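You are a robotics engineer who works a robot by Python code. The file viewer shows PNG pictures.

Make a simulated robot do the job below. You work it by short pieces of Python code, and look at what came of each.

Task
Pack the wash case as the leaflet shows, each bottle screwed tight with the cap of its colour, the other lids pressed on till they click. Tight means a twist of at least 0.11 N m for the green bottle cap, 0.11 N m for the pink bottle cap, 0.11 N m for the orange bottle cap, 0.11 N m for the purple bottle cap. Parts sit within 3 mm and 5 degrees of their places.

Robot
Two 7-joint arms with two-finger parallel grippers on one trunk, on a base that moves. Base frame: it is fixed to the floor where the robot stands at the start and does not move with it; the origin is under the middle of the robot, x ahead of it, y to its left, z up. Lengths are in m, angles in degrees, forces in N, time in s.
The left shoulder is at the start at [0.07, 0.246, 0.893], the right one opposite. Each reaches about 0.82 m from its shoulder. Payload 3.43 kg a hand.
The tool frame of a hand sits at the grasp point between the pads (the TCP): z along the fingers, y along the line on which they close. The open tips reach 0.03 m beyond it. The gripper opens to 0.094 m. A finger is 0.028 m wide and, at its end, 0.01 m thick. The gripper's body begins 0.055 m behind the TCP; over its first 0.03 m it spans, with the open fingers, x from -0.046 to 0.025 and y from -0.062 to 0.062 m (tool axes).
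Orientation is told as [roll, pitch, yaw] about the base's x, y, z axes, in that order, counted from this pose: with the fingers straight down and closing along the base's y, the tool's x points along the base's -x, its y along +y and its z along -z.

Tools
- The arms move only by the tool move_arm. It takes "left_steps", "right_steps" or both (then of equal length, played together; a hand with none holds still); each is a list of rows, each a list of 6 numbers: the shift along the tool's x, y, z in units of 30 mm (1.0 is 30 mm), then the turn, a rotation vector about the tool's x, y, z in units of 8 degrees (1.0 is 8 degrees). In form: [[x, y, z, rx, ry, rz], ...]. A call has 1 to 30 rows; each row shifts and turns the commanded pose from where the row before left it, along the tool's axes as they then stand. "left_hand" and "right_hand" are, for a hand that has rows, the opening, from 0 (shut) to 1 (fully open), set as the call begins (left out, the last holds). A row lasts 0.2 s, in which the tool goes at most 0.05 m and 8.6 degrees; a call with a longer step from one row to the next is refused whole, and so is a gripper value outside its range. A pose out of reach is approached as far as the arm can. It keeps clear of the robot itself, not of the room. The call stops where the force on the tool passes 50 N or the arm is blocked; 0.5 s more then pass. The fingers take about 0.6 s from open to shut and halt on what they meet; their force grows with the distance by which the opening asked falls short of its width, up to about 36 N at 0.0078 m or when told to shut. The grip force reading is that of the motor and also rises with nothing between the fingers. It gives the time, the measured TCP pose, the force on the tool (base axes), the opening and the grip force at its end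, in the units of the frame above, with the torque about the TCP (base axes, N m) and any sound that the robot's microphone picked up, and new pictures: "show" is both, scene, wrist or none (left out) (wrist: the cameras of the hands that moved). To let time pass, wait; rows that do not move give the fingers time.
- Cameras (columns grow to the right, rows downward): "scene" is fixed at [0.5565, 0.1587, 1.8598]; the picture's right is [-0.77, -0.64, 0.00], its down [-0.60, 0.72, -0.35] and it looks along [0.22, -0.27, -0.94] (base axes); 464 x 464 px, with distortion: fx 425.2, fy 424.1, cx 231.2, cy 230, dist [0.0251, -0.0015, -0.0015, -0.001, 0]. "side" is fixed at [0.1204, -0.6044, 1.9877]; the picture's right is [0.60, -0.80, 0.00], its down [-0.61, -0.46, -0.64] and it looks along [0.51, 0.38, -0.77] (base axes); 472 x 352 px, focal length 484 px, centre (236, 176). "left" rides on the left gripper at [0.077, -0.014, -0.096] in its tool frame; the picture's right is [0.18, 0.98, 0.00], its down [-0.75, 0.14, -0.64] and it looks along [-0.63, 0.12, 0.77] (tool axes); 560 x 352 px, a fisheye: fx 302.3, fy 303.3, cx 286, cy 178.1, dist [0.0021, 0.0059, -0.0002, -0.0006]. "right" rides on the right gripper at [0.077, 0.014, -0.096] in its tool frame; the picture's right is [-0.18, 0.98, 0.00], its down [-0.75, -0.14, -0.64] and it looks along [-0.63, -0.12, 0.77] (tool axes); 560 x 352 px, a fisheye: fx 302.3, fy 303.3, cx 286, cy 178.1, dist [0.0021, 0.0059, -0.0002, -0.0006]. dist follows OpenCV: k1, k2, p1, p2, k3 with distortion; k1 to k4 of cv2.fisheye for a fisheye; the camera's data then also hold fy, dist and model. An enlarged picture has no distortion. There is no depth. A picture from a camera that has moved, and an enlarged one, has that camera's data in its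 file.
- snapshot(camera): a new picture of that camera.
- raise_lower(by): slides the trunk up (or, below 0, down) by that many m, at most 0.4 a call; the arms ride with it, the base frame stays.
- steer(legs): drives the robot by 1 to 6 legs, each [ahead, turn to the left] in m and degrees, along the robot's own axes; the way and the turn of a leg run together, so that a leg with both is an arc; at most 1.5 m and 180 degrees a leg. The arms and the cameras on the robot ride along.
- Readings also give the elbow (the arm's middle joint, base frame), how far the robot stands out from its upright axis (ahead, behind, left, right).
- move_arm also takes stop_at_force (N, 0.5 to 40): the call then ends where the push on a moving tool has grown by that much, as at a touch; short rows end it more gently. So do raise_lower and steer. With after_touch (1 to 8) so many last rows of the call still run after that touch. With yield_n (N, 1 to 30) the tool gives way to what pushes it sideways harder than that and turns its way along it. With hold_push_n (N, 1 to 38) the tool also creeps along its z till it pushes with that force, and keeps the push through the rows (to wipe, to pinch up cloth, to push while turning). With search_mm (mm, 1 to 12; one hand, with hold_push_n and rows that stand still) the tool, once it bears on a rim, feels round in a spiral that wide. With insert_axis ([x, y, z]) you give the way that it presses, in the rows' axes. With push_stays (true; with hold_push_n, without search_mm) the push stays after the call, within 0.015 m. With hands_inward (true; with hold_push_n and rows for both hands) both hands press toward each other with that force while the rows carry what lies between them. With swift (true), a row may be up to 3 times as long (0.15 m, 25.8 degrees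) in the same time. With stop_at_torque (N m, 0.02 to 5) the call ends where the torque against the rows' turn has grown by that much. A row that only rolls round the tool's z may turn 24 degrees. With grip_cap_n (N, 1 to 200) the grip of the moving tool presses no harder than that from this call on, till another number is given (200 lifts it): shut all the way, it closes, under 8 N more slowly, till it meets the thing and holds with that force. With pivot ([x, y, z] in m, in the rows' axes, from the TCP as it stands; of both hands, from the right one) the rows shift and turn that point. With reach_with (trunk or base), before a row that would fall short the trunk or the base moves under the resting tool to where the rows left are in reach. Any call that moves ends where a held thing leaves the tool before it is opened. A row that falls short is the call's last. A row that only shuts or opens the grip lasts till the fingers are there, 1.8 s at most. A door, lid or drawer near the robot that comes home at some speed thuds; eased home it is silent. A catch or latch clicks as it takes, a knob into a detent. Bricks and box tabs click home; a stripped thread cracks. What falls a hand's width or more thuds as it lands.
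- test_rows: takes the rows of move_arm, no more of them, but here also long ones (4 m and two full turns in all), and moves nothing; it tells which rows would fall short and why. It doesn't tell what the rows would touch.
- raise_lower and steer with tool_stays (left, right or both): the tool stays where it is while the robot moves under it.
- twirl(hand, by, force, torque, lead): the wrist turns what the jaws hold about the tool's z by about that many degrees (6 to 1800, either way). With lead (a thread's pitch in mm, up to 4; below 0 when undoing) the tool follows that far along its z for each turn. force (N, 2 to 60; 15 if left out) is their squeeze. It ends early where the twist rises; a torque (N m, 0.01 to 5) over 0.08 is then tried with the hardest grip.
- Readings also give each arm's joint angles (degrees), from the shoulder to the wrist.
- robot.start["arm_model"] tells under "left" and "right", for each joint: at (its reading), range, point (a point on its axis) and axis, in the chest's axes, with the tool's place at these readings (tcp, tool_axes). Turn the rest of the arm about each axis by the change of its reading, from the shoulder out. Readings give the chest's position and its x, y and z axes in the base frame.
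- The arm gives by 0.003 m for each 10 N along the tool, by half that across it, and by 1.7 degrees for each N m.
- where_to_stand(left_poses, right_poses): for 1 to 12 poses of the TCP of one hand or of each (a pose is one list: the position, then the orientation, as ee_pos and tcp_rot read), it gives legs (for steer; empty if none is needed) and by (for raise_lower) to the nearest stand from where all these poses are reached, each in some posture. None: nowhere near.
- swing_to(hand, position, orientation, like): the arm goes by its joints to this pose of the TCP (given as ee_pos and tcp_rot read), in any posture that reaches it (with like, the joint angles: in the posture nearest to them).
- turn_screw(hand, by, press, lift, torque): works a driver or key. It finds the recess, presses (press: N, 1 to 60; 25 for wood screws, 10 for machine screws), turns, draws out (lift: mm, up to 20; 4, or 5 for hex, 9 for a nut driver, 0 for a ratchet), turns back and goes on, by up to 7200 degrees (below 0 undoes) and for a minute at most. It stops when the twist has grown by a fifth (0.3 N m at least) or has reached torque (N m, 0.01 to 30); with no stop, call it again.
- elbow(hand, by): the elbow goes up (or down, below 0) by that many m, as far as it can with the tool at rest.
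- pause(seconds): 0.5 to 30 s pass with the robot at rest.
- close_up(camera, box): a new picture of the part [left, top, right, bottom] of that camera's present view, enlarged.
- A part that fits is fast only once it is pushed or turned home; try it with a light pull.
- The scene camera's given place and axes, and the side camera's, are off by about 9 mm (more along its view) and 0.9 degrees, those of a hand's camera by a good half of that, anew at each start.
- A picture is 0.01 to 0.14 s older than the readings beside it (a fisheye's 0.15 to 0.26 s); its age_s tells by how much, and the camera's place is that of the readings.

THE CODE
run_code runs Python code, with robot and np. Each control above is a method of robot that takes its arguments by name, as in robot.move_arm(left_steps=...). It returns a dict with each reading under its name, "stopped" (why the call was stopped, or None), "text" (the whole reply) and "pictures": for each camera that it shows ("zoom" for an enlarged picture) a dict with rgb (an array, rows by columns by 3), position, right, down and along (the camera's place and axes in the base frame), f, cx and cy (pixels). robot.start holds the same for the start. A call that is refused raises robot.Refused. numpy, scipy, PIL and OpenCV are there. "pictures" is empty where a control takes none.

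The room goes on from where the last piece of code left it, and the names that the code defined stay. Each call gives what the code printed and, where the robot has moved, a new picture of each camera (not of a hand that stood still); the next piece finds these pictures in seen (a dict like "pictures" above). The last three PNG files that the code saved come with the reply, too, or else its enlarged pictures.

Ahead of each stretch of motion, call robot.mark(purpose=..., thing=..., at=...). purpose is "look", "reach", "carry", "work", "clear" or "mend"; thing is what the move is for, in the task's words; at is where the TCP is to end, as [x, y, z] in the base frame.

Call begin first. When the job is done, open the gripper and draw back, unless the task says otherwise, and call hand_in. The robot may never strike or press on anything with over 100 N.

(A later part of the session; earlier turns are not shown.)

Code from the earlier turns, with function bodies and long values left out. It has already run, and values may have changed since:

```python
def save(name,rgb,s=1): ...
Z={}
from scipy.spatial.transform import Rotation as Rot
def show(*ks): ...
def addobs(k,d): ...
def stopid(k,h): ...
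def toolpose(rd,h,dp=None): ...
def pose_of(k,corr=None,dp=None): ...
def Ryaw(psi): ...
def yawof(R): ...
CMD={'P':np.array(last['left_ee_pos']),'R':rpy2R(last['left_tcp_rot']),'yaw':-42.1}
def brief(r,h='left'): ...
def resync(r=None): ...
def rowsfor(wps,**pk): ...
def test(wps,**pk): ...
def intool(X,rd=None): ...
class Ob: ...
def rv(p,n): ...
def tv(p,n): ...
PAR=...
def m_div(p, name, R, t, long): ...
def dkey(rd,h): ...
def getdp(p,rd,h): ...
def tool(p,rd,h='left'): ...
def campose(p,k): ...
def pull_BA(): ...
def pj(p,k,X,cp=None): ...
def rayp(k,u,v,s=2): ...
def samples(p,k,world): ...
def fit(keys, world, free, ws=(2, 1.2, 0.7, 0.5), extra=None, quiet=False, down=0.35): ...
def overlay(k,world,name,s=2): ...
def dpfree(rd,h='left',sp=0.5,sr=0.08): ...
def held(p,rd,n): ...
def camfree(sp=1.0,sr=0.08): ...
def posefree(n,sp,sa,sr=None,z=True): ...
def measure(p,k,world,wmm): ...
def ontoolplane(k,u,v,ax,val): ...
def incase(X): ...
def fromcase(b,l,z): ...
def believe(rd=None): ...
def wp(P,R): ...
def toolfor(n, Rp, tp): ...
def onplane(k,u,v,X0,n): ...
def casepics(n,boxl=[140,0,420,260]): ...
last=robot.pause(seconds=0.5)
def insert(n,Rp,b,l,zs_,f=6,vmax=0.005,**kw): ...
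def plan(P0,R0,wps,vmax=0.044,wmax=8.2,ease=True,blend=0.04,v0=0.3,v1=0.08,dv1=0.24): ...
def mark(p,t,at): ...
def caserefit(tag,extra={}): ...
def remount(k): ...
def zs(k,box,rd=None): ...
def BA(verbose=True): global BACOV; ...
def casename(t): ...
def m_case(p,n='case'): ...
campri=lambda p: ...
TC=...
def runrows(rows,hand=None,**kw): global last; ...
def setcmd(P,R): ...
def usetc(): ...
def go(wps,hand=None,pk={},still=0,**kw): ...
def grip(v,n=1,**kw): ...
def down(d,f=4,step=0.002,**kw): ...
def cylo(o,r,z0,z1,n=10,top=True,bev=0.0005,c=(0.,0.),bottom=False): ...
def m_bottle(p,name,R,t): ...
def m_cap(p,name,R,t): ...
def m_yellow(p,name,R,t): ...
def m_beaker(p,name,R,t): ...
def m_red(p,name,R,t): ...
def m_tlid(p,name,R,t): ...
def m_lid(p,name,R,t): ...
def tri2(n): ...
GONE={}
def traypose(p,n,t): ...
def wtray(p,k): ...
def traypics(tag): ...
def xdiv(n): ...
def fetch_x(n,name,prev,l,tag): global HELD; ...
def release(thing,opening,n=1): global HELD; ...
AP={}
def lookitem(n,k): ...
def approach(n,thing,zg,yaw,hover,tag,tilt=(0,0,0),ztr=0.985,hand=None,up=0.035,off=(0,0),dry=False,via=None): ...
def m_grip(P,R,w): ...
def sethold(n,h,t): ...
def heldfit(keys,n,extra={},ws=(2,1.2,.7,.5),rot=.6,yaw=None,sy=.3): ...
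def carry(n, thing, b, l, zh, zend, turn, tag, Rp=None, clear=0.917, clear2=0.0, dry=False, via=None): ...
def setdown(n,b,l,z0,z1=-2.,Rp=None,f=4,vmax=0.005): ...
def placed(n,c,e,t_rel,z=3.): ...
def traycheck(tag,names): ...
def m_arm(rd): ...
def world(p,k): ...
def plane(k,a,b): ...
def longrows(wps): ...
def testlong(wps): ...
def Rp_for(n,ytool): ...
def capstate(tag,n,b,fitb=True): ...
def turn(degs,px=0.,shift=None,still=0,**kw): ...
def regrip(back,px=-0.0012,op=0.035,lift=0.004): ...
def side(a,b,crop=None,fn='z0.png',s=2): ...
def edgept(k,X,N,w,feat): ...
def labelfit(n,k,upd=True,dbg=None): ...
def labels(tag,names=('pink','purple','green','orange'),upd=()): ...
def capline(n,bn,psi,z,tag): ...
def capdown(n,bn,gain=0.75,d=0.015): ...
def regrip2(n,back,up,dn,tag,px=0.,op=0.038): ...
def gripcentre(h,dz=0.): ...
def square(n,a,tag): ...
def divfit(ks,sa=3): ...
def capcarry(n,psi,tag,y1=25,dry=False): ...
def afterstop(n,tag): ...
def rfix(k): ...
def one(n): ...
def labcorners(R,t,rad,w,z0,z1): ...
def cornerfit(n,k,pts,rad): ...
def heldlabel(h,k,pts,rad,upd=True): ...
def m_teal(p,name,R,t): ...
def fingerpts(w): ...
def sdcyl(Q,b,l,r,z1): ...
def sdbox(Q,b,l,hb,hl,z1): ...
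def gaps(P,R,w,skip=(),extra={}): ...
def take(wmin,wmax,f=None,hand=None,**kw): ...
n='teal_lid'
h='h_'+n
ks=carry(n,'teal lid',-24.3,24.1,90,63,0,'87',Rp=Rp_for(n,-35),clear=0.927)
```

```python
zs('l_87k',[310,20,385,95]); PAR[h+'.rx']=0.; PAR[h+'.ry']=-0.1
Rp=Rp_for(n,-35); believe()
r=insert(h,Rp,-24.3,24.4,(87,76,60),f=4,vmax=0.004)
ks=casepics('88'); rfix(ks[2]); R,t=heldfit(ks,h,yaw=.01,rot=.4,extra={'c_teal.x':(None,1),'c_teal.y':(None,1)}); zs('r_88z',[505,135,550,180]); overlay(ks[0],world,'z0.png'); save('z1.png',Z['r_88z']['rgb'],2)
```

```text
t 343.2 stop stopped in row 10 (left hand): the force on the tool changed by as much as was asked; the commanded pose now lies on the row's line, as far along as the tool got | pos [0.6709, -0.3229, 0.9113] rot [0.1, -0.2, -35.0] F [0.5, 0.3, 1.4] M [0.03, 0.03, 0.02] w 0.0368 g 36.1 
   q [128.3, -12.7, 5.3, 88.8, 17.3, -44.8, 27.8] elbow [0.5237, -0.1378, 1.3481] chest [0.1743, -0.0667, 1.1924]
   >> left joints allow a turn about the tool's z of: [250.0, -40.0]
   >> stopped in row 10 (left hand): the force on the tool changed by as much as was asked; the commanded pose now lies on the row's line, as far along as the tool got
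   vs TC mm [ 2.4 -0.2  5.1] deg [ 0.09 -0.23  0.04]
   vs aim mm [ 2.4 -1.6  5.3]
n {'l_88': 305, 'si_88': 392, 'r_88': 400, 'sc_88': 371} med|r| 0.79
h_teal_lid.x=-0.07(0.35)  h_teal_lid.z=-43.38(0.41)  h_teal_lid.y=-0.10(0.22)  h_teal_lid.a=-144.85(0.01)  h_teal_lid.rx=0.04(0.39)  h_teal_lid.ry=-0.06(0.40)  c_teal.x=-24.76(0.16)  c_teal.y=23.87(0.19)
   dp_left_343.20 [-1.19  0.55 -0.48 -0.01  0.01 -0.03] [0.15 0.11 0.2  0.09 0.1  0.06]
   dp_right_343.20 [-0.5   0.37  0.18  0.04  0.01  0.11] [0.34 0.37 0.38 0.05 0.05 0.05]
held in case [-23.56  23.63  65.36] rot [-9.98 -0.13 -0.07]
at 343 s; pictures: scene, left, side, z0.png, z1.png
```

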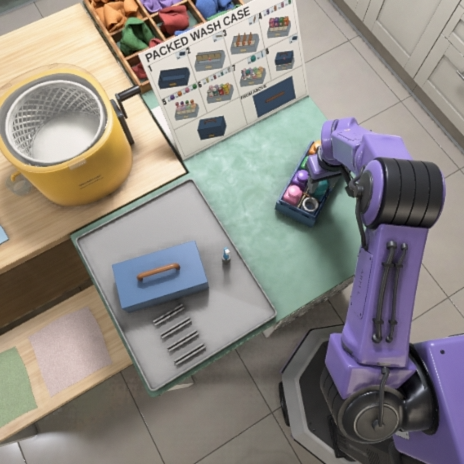

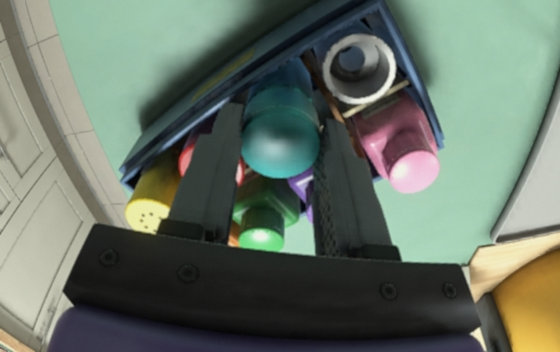

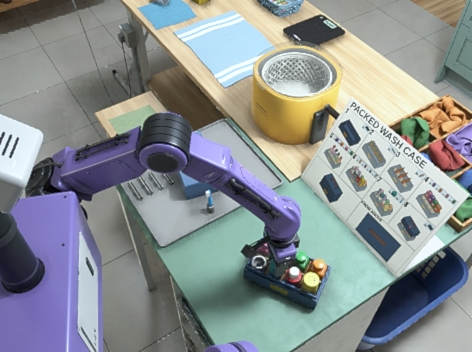

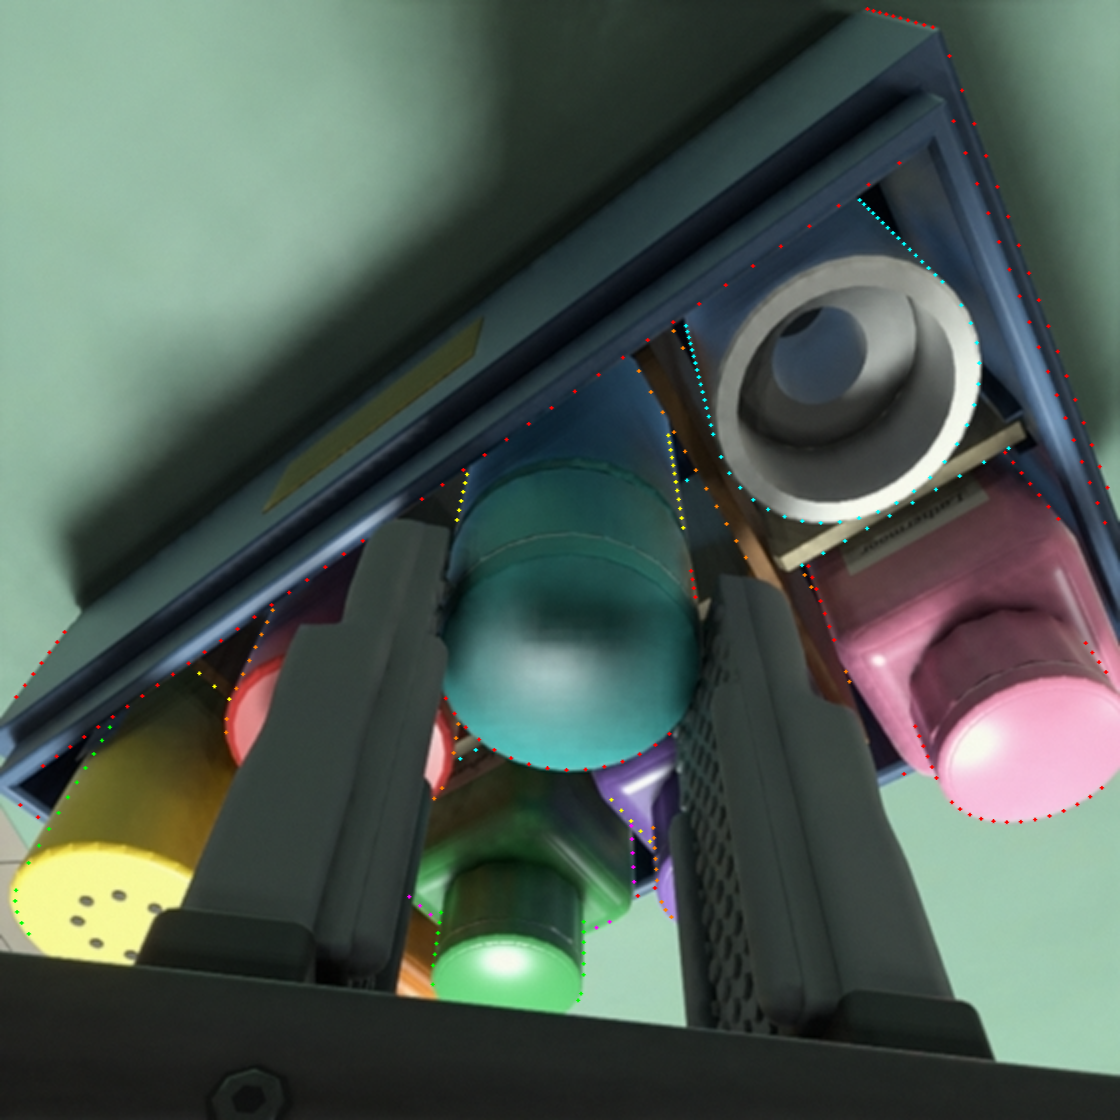

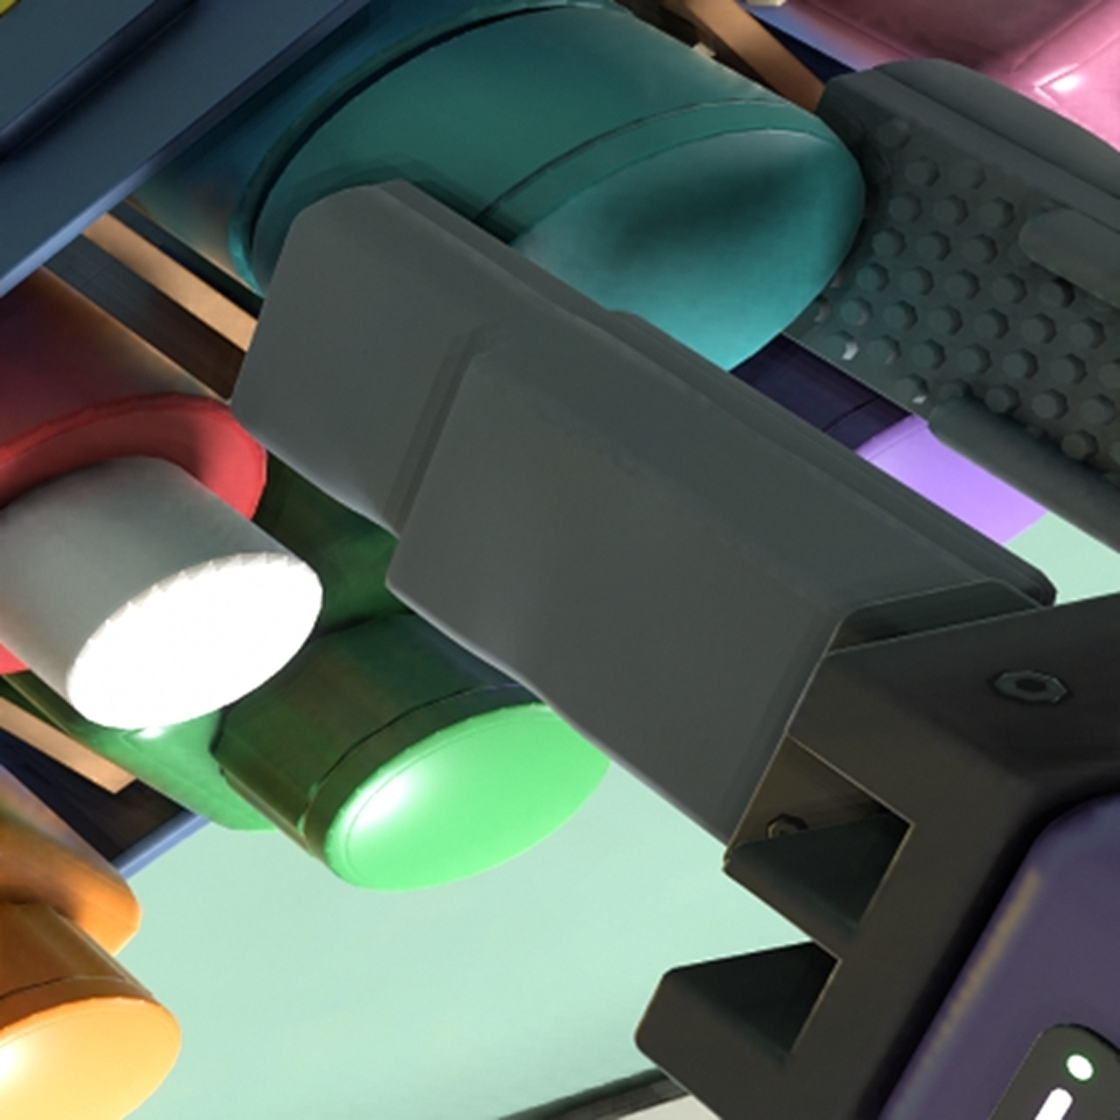

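```python
mark('work','teal lid',np.array(last['left_ee_pos'])-[0,0,0.0025])
s=TC['R'].T@(rv(PAR,'case')@[-0.0006,0.0002,0.])/0.03
rows=[[s[0],s[1],0.001/0.03,0,0,0]]+[[0,0,0.0013/0.03,0,0,0]]*9
r=runrows(rows,stop_at_force=22); print(r['text'])
ks=casepics('89'); rfix(ks[2]); R,t=heldfit(ks,h,yaw=.01,rot=.4,extra={'c_teal.x':(None,1),'c_teal.y':(None,1)}); zs('r_89z',[505,130,550,175]); overlay(ks[0],world,'z0.png'); save('z1.png',Z['r_89z']['rgb'],2)
```

```text
t 345.5 stop None | pos [0.6695, -0.3242, 0.9093] rot [0.2, -0.6, -34.9] F [1.8, 1.0, 22.2] M [0.07, -0.02, -0.01] w 0.0373 g 35.8 
   q [127.8, -13.0, 5.1, 88.5, 17.1, -44.2, 27.7] elbow [0.5265, -0.1415, 1.3408] chest [0.173, -0.0655, 1.1927]
   >> left joints allow a turn about the tool's z of: [250.0, -40.0]
   >> heard: snap
   vs TC mm [-0.8 -1.4 10.7] deg [-0.07 -0.58  0.14]
time: 345.5
left_ee_pos: [0.6695, -0.3242, 0.9093]
left_tcp_rot: [0.2, -0.6, -34.9]
left_wrist_force: [1.8, 1.0, 22.2]
left_moment: [0.07, -0.02, -0.01]
left_width: 0.0373
left_grip_force: 35.8
left_joint angles: [127.8, -13.0, 5.1, 88.5, 17.1, -44.2, 27.7]
left_elbow: [0.5265, -0.1415, 1.3408]
right_ee_pos: [0.2813, -0.4762, 1.1192]
right_tcp_rot: [0.1, -0.2, -42.0]
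right_wrist_force: [-0.4, 0.9, 0.4]
right_moment: [-0.03, 0.0, 0.04]
right_width: 0.094
right_grip_force: 0.1
right_joint angles: [127.5, 70.5, 74.0, 132.5, -27.9, -118.4, 101.4]
right_elbow: [-0.0381, -0.5634, 1.2609]
left joints allow a turn about the tool's z of: [250.0, -40.0]
trunk travel left (down, up): [-0.773, 0.067]
robot x, y, heading: [0.1734, -0.0695, -42.2]
stands out: [0.589, 0.272, 0.311, 0.579]
chest position: [0.173, -0.0655, 1.1927]
chest axes: [[0.7416, -0.6709, 0.0026], [0.6709, 0.7416, 0.0006], [-0.0023, 0.0013, 1.0]]
heard: snap
n {'l_89': 299, 'si_89': 391, 'r_89': 397, 'sc_89': 370} med|r| 0.81
h_teal_lid.x=0.39(0.30)  h_teal_lid.z=-43.03(0.36)  h_teal_lid.y=-0.03(0.21)  h_teal_lid.a=-144.85(0.01)  h_teal_lid.rx=0.03(0.39)  h_teal_lid.ry=-0.05(0.39)  c_teal.x=-25.10(0.16)  c_teal.y=23.81(0.18)
   dp_left_345.50 [-0.64  1.74  0.15  0.05  0.   -0.07] [0.15 0.11 0.21 0.09 0.11 0.07]
   dp_right_345.50 [ 0.23  0.41  0.22  0.05 -0.08  0.07] [0.34 0.37 0.38 0.05 0.05 0.05]
held in case [-24.52  23.83  64.34] rot [-9.92 -0.51 -0.23]
at 346 s; pictures: scene, side, z0.png, z1.png
```

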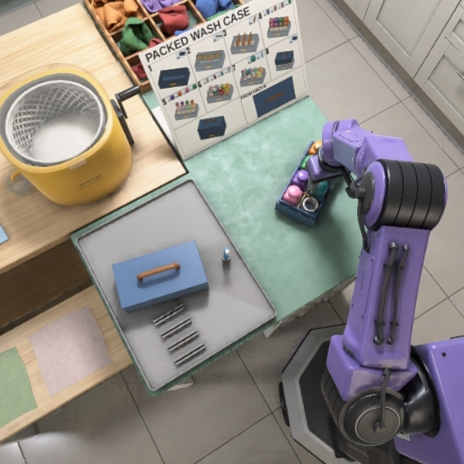

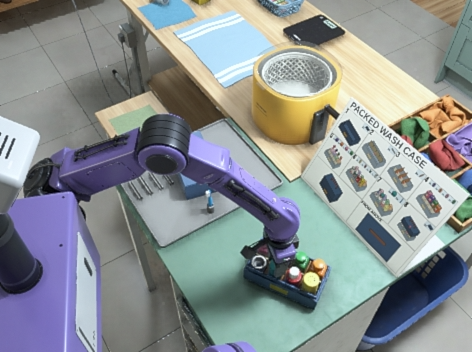

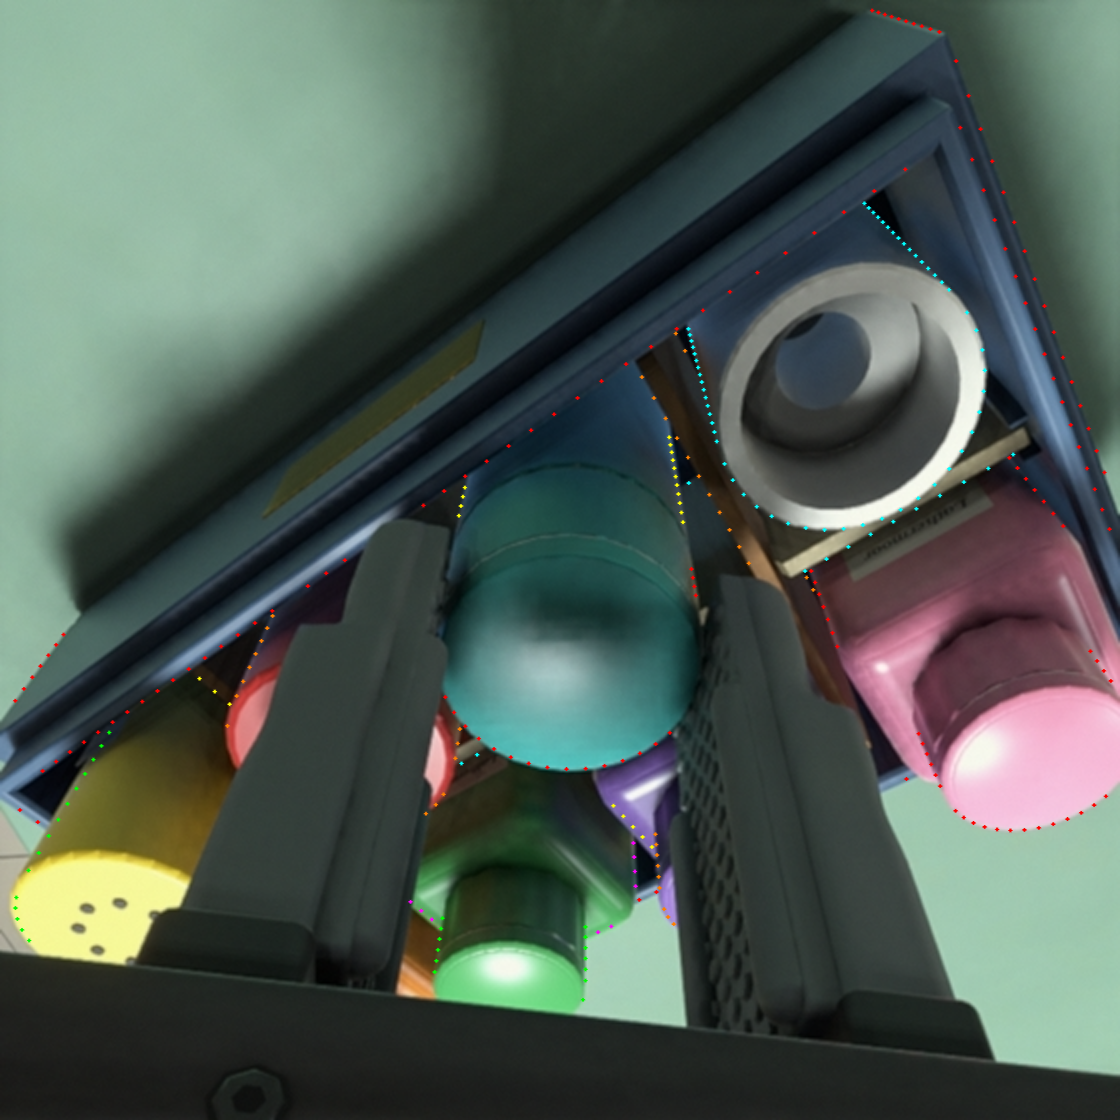

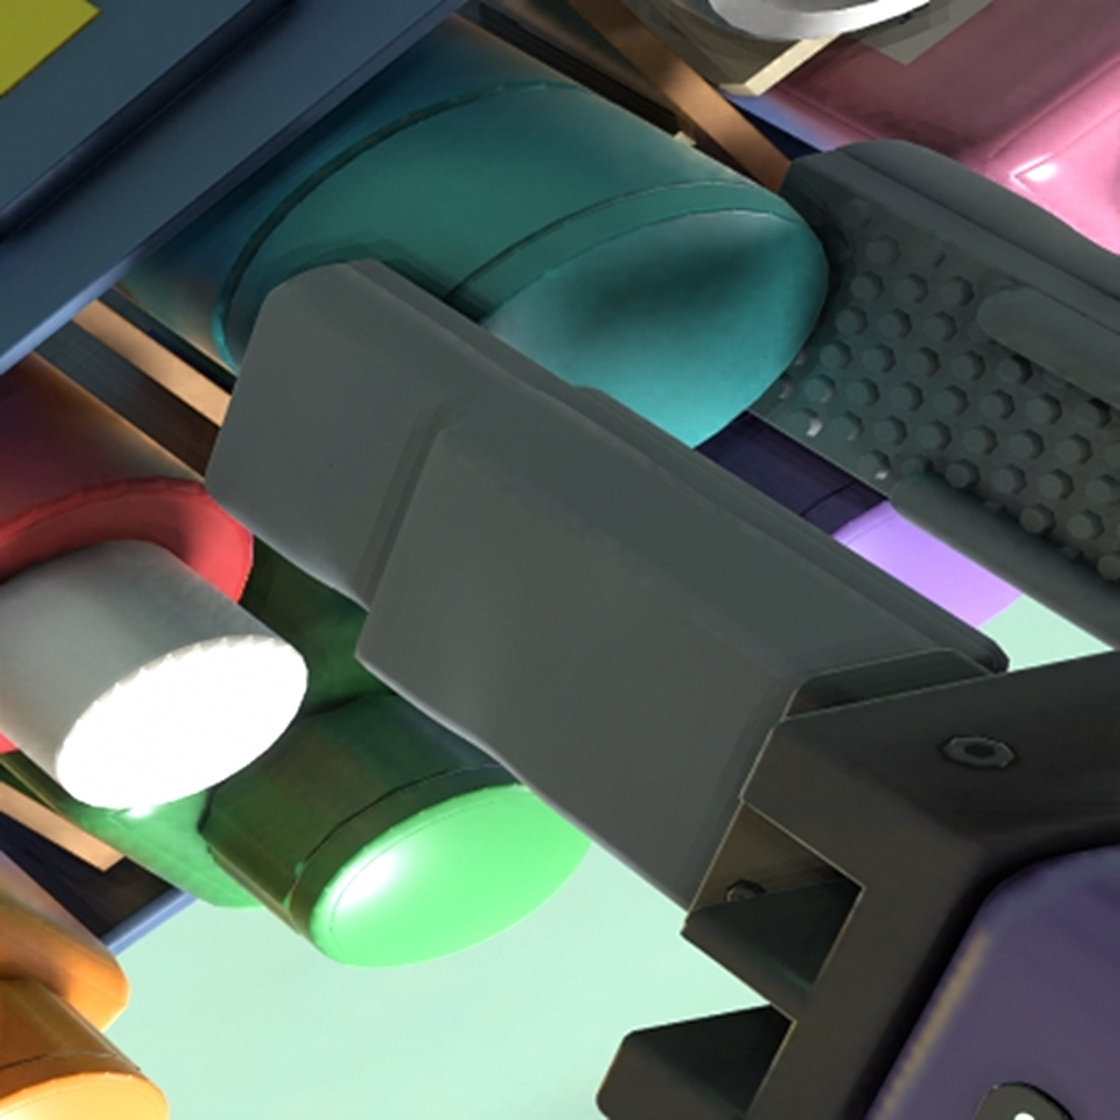

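```python
mark('work','teal lid',[0.6695,-0.3242,0.914])
r=runrows([[0,0,-d/30,0,0,0] for d in (3,4,3.5,2,1)]+[[0.]*6]*2)
ks=casepics('90'); show('l_90','r_90','si_90')
```

```text
t 347.0 stop None | pos [0.6689, -0.3226, 0.9126] rot [0.0, -0.1, -35.0] F [0.3, 0.2, -1.5] M [0.01, -0.02, -0.02] w 0.0369 g 35.9 
   q [128.7, -12.7, 5.5, 89.3, 17.3, -44.7, 27.8] elbow [0.5224, -0.1404, 1.3452] chest [0.1747, -0.0674, 1.1925]
   >> left joints allow a turn about the tool's z of: [250.0, -40.0]
   vs TC mm [ -0.6   1.6 -10.2] deg [0.06 0.03 0.01]
at 347 s; pictures: scene, side, z0.png, z1.png, z2.png
```

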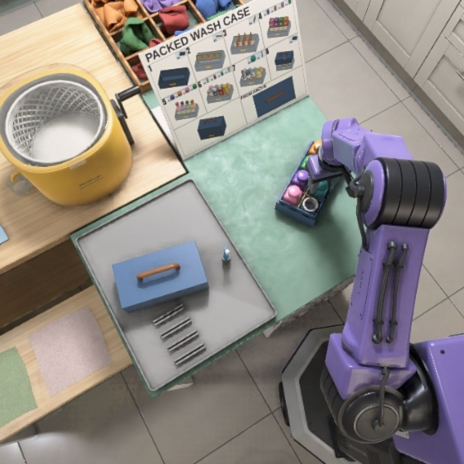

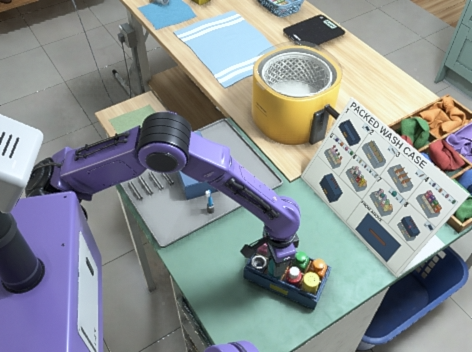

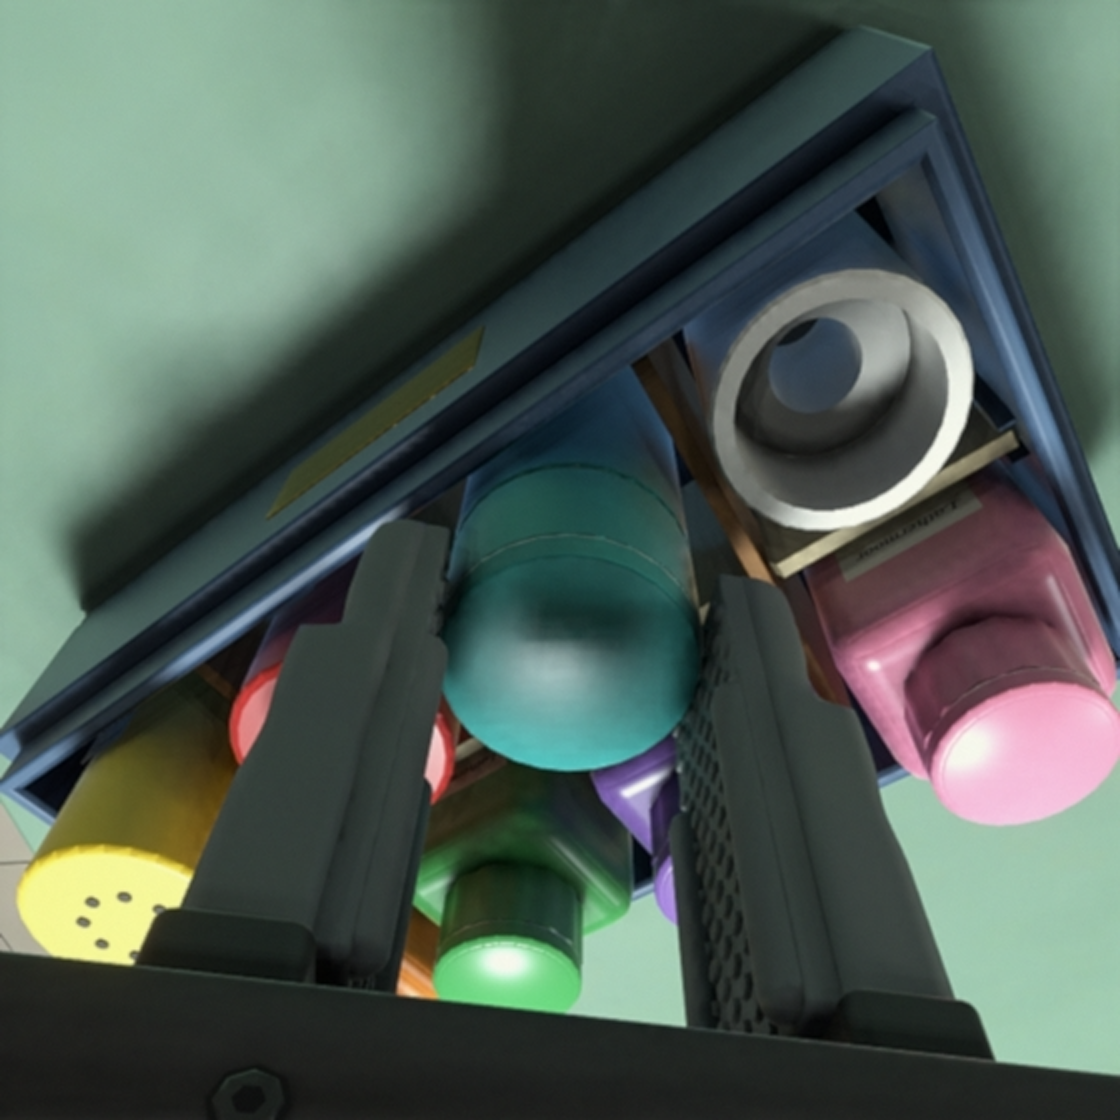

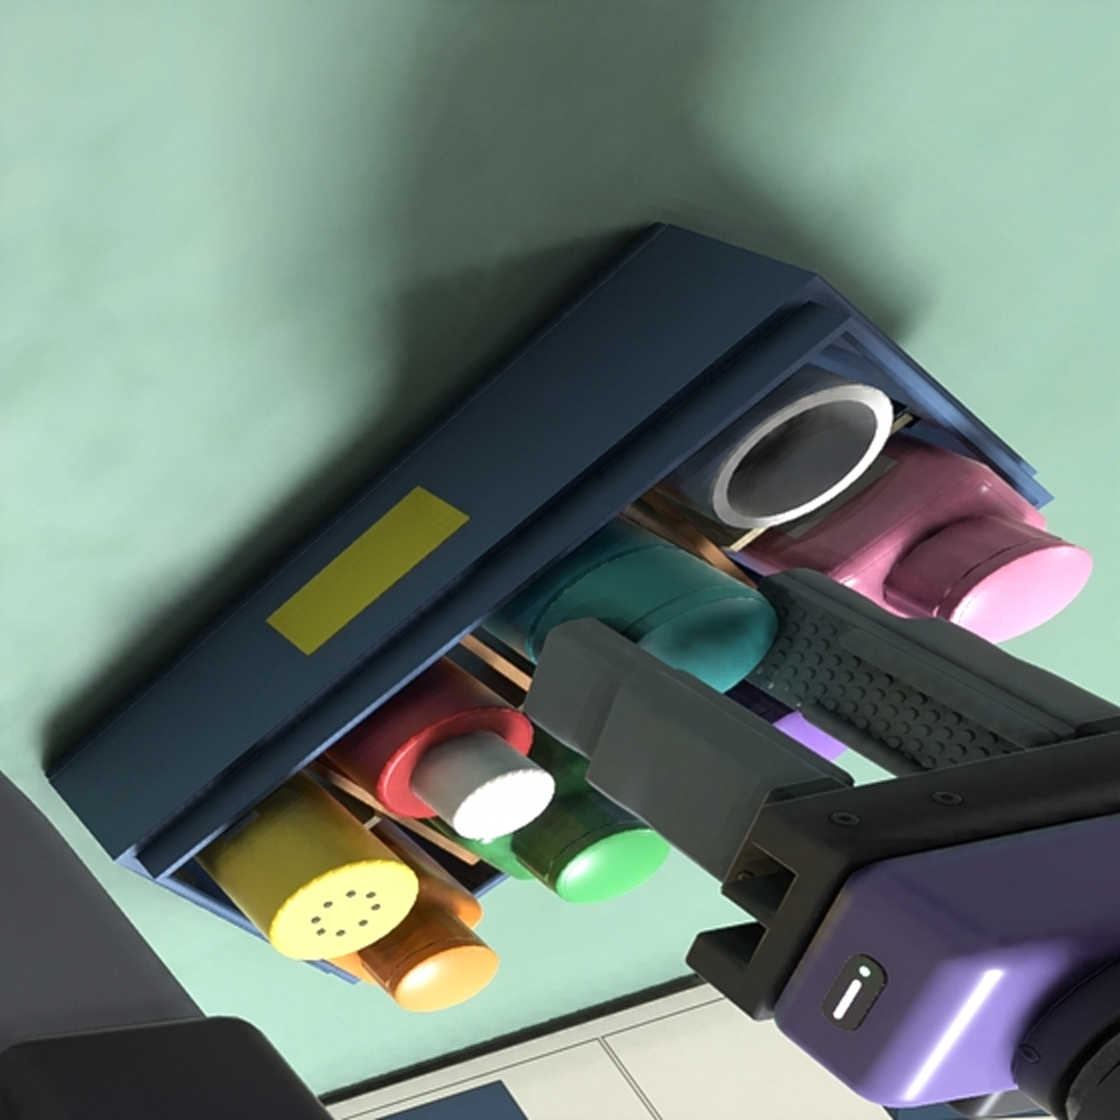

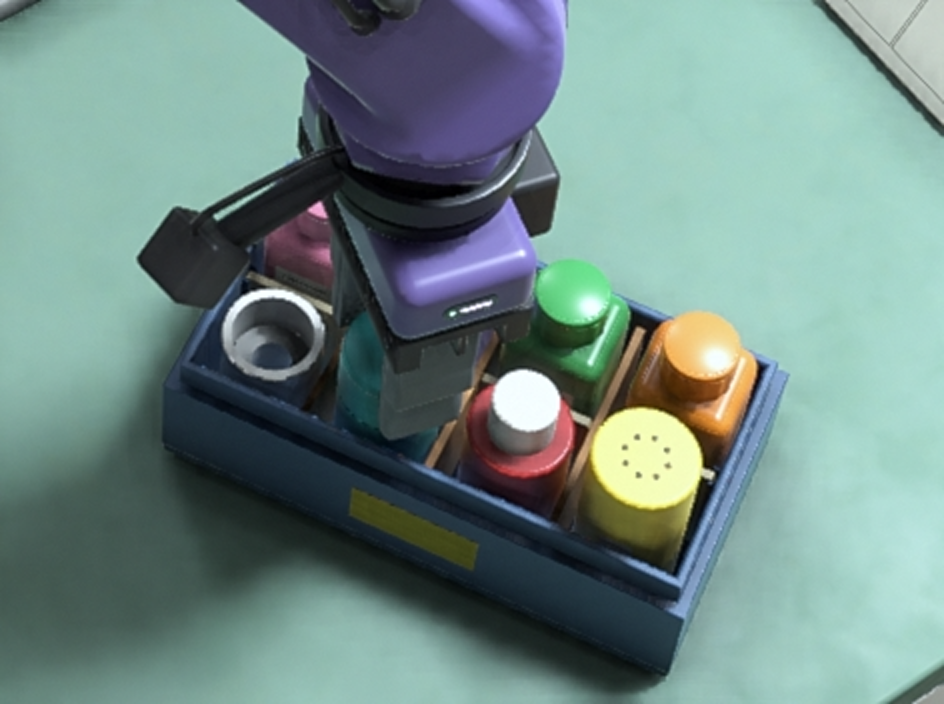

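```python
rfix('r_90')
R,t=heldfit(ks,'h_teal_lid',extra={'c_teal.x':(None,1.5),'c_teal.y':(None,1.5),'c_teal.z':(5.,2.),**posefree('case',.7,.3,z=False)})
print({k:round(v,2) for k,v in PAR.items() if k.startswith('c_teal') or k.startswith('h_teal_lid') or k in('dh','dR')})
overlay('l_90',world,'z0.png'); overlay('r_90',world,'z1.png')
```

```text
n {'l_90': 307, 'si_90': 393, 'r_90': 408, 'sc_90': 369} med|r| 0.79
h_teal_lid.x=0.57(0.23)  h_teal_lid.z=-42.77(0.32)  h_teal_lid.y=0.09(0.19)  h_teal_lid.a=-144.85(0.60)  h_teal_lid.rx=-0.06(0.54)  h_teal_lid.ry=-0.07(0.56)  c_teal.x=-26.04(0.20)  c_teal.y=24.85(0.24)  c_teal.z=5.00(2.00)  case.x=697.30(0.06)  case.y=-341.51(0.07)  case.a=10.14(0.05)
   dp_left_347.00 [-0.84  1.08 -0.45  0.04 -0.02  0.  ] [0.15 0.13 0.2  0.09 0.1  0.07]
   dp_right_347.00 [ 0.2   0.61 -0.25  0.03  0.01  0.11] [0.35 0.37 0.39 0.05 0.05 0.05]
held in case [-25.66  25.13  67.3 ] rot [-9.99 -0.09  0.05]
{'dR': 19.02, 'dh': 24.31, 'c_teal.x': -26.04, 'c_teal.y': 24.85, 'c_teal.z': 5.0, 'c_teal.a': -180.0, 'h_teal_lid.x': 0.57, 'h_teal_lid.y': 0.09, 'h_teal_lid.z': -42.77, 'h_teal_lid.rx': -0.06, 'h_teal_lid.ry': -0.07, 'h_teal_lid.a': -144.85}
at 347 s; pictures: z0.png, z1.png
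```

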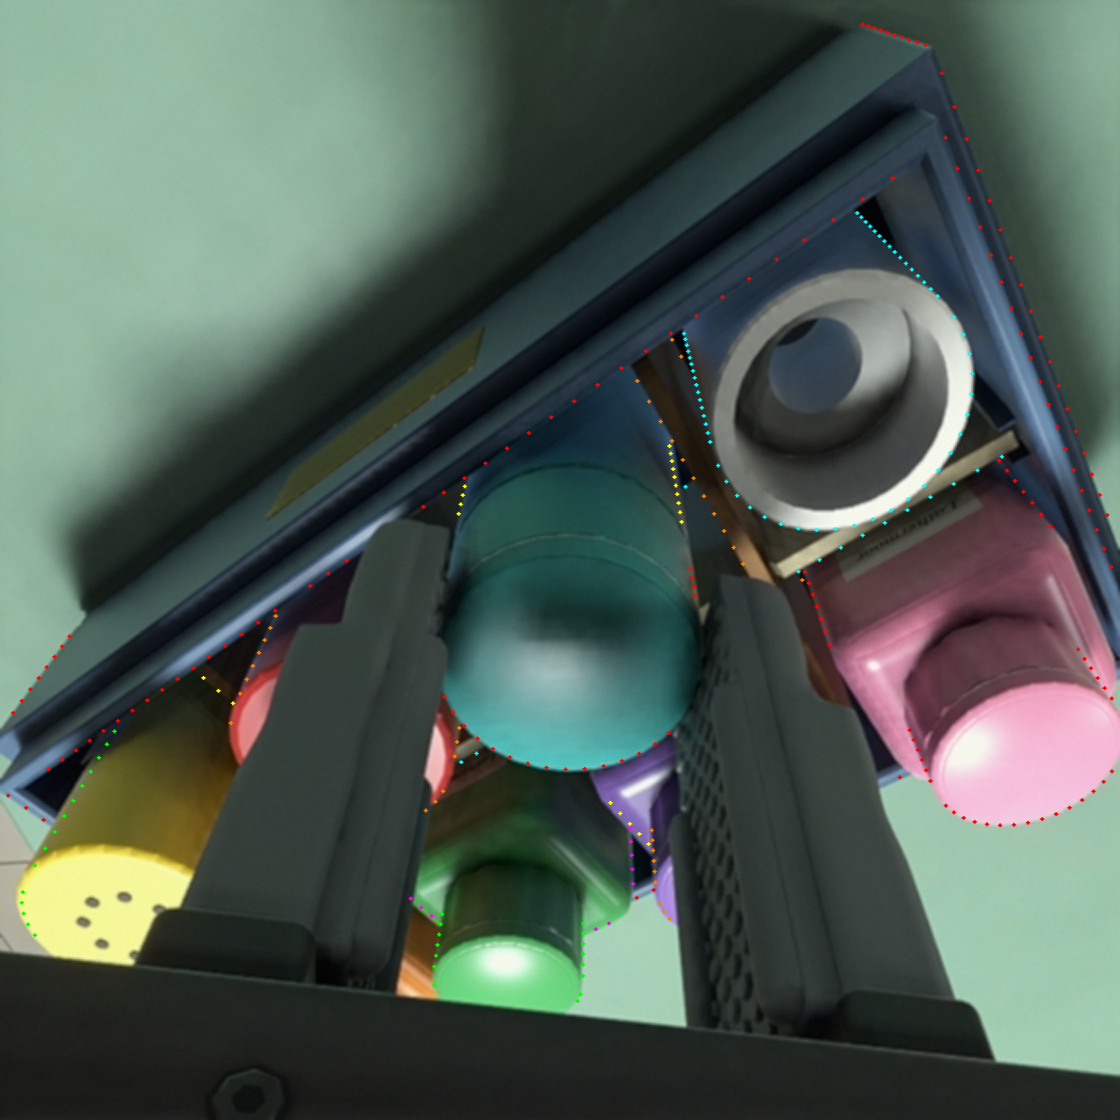

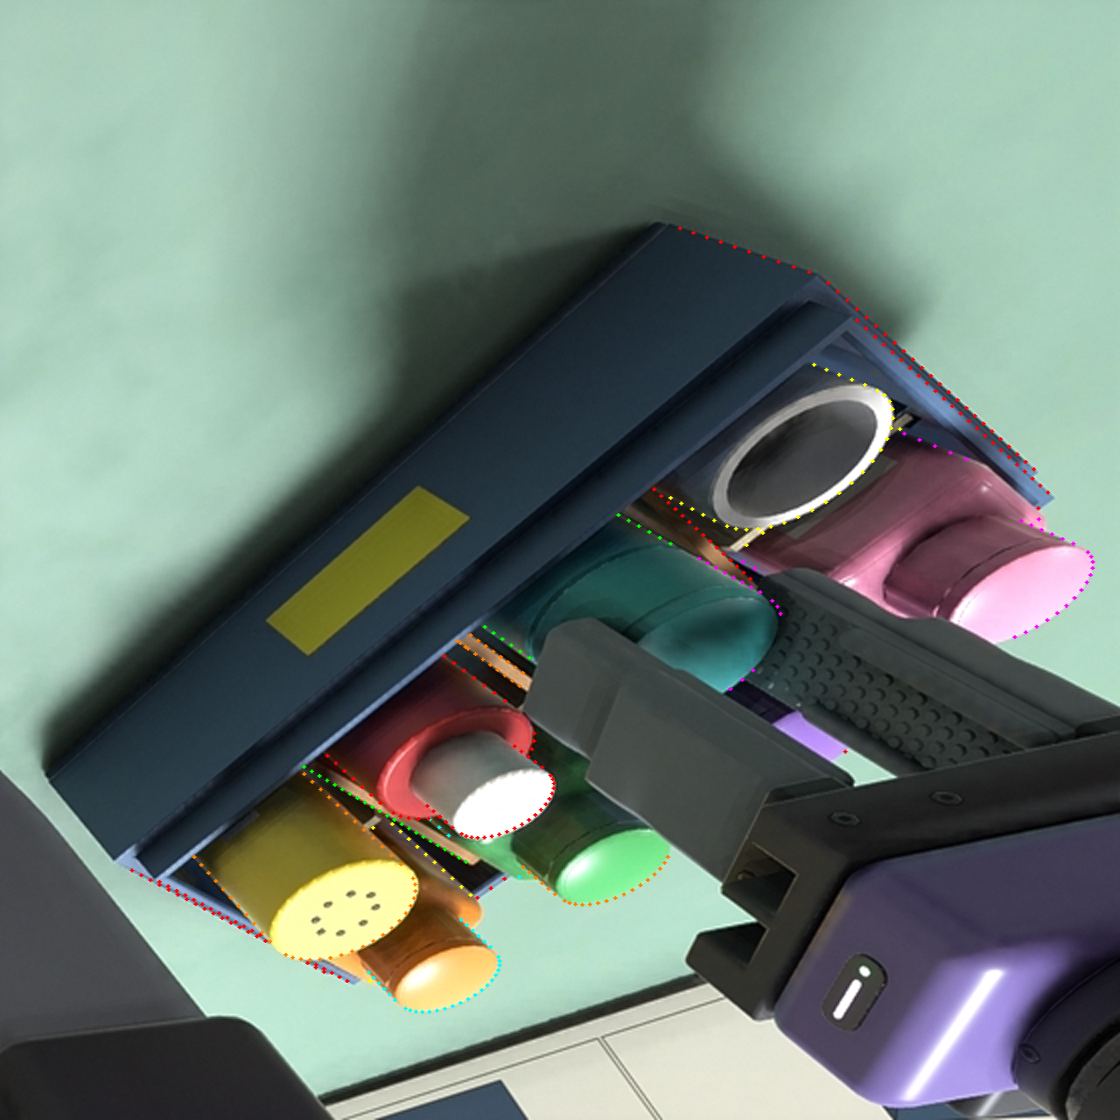

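```python
believe(); Rp=Rp_for('teal_lid',-35.0)
Pt,Rt=toolfor(h,Rp,fromcase(-24,24,63.5)); mark('carry','roll-on with teal lid',Pt)
r=insert(h,Rp,-24.1,24.1,(66.3,61.5),f=4,vmax=0.002)
ks=casepics('91')
R,t=heldfit(ks,'h_teal_lid',extra={'c_teal.x':(-24.,1.5),'c_teal.y':(24.,1.5)})
PAR['c_teal.z']=3.
overlay('l_91',world,'z0.png')
```

```text
t 348.6 stop stopped in row 6 (left hand): the force on the tool changed by as much as was asked; the commanded pose now lies on the row's line, as far along as the tool got | pos [0.6702, -0.3248, 0.9095] rot [0.0, -0.1, -35.0] F [1.0, -0.4, 0.9] M [0.03, 0.01, 0.0] w 0.0369 g 35.4 
   q [128.0, -12.7, 5.3, 88.4, 17.3, -44.9, 27.9] elbow [0.5256, -0.1406, 1.3399] chest [0.1747, -0.0674, 1.1925]
   >> left joints allow a turn about the tool's z of: [250.0, -40.0]
   >> stopped in row 6 (left hand): the force on the tool changed by as much as was asked; the commanded pose now lies on the row's line, as far along as the tool got
   vs TC mm [-0.5 -1.5  2.6] deg [ 0.12 -0.06  0.01]
   vs aim mm [ 0.4 -2.6  3.2]
n {'l_91': 288, 'si_91': 388, 'r_91': 399, 'sc_91': 354} med|r| 0.78
h_teal_lid.x=0.65(0.24)  h_teal_lid.z=-42.47(0.31)  h_teal_lid.y=0.06(0.19)  h_teal_lid.a=-144.85(0.60)  h_teal_lid.rx=-0.13(0.55)  h_teal_lid.ry=-0.06(0.57)  c_teal.x=-26.30(0.37)  c_teal.y=25.14(0.25)
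   dp_left_348.60 [-0.24  1.41 -0.17  0.04 -0.01 -0.01] [0.14 0.11 0.17 0.08 0.1  0.06]
   dp_right_348.60 [ 0.13  0.67 -0.21  0.03  0.01  0.13] [0.34 0.37 0.39 0.05 0.05 0.05]
held in case [-24.15  23.04  64.78] rot [-10.    -0.13   0.1 ]
at 349 s; pictures: scene, side, z0.png
```

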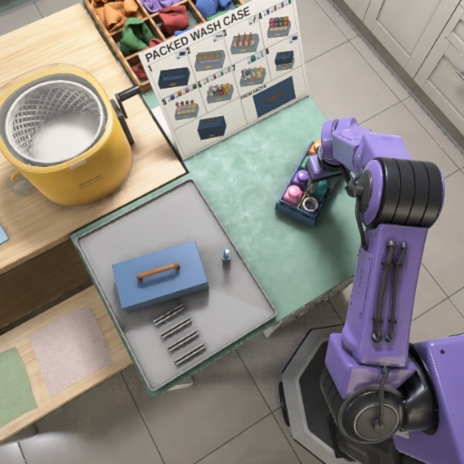

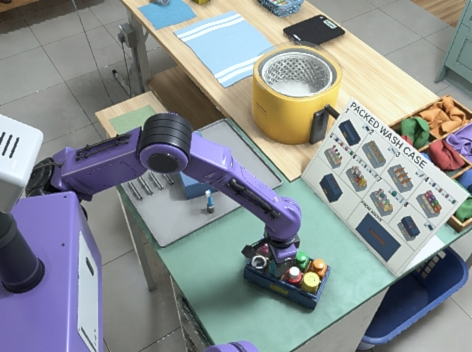

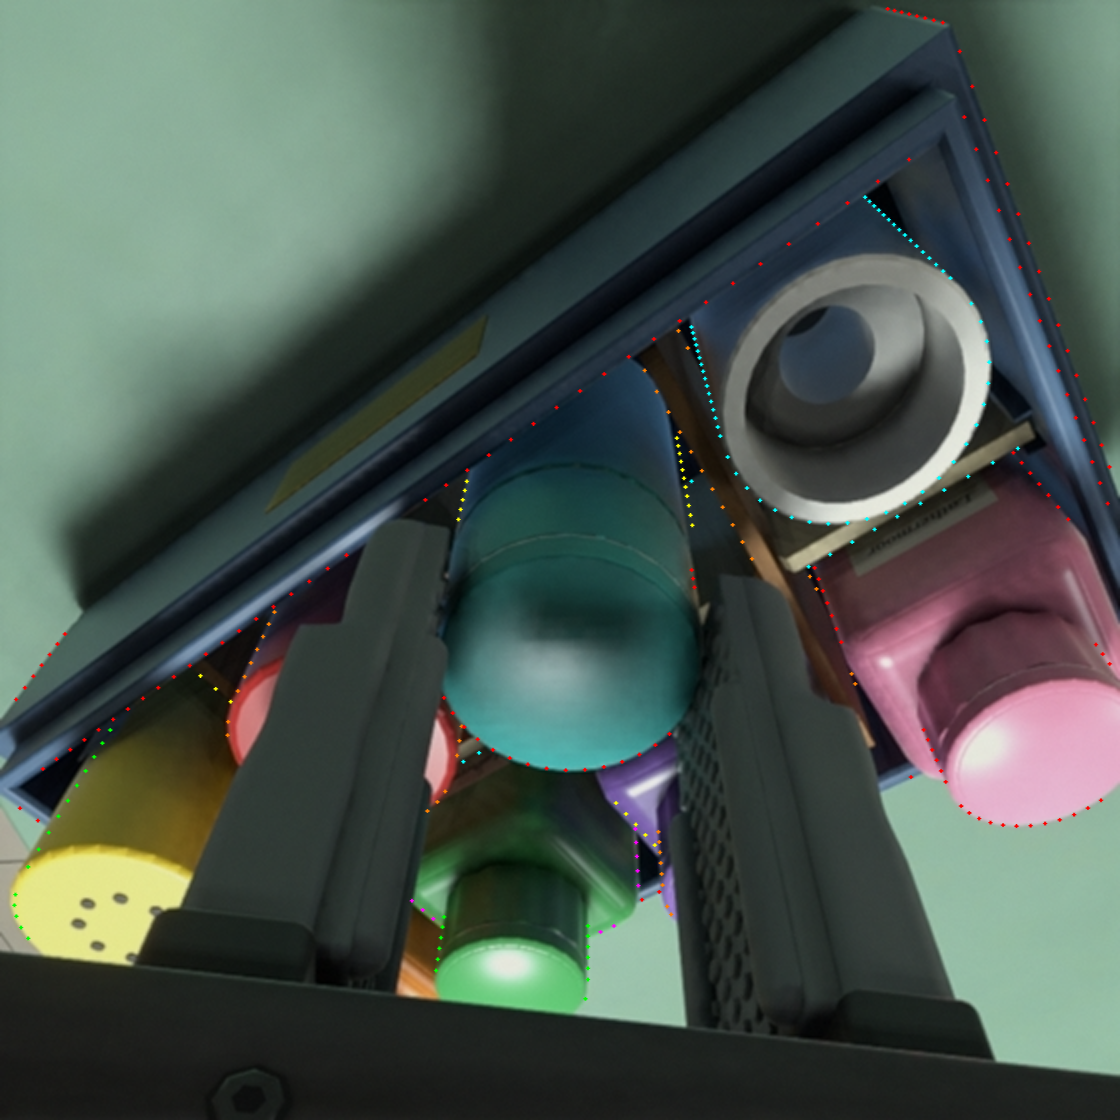

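```python
PAR.update({'c_teal.x':-24.2,'c_teal.y':23.1,'c_teal.z':3.})
zs('sc_tb',[205,232,249,276]); zs('si_tb',[188,180,232,224])
side('sc_tb','si_tb',s=1); save('z1.png',Z['l_76t']['rgb'],2); print(Z['sc_tb']['rgb'].shape, Z['l_76t']['rgb'].shape)
print([k for k in Z if k.endswith('t') or k.endswith('t2') or 'tray' in k])
```

```text
Traceback (most recent call last):
  File "code152", line 3, in <module>
    side('sc_tb','si_tb',s=1); save('z1.png',Z['l_76t']['rgb'],2); print(Z['sc_tb']['rgb'].shape, Z['l_76t']['rgb'].shape)
    ~~~~^^^^^^^^^^^^^^^^^^^^^
  File "code79", line 6, in side
    save(fn,np.concatenate([A,B],1),s)
            ~~~~~~~~~~~~~~^^^^^^^^^
ValueError: all the input array dimensions except for the concatenation axis must match exactly, but along dimension 0, the array at index 0 has size 464 and the array at index 1 has size 352
at 349 s; pictures: 786_zoom.png, 787_zoom.png
```

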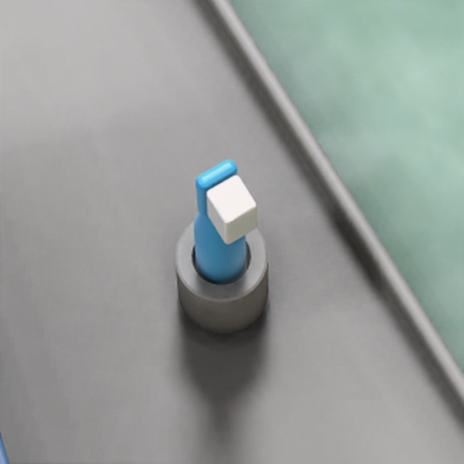

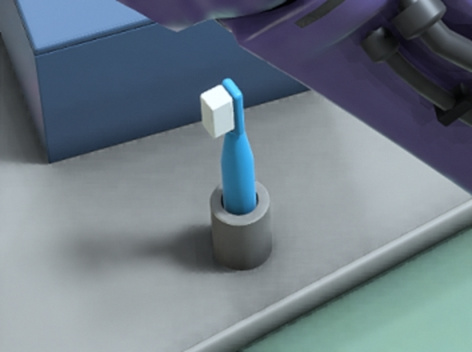

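```python
save('z0.png',Z['sc_tb']['rgb'][130:360,130:330],5); save('z1.png',Z['si_tb']['rgb'][60:290,160:320],5); save('z2.png',Z['l_76t']['rgb'],2)
print([k for k in Z if k.endswith('t') or k.endswith('t2') or 'tray' in k])
print([a for a in dir(Ob) if not a.startswith('__')])
```

```text
['sc_tray', 'si_tray', 'l_left', 'l_slot', 'l_1tray', 'sc_tray2', 'si_tray2', 'sc_tray3', 'si_tray3', 'l_60t', 'l_60t2', 'l_76t']
['box', 'hides', 'pts', 'rect', 'seg']
at 349 s; pictures: z0.png, z1.png, z2.png
```

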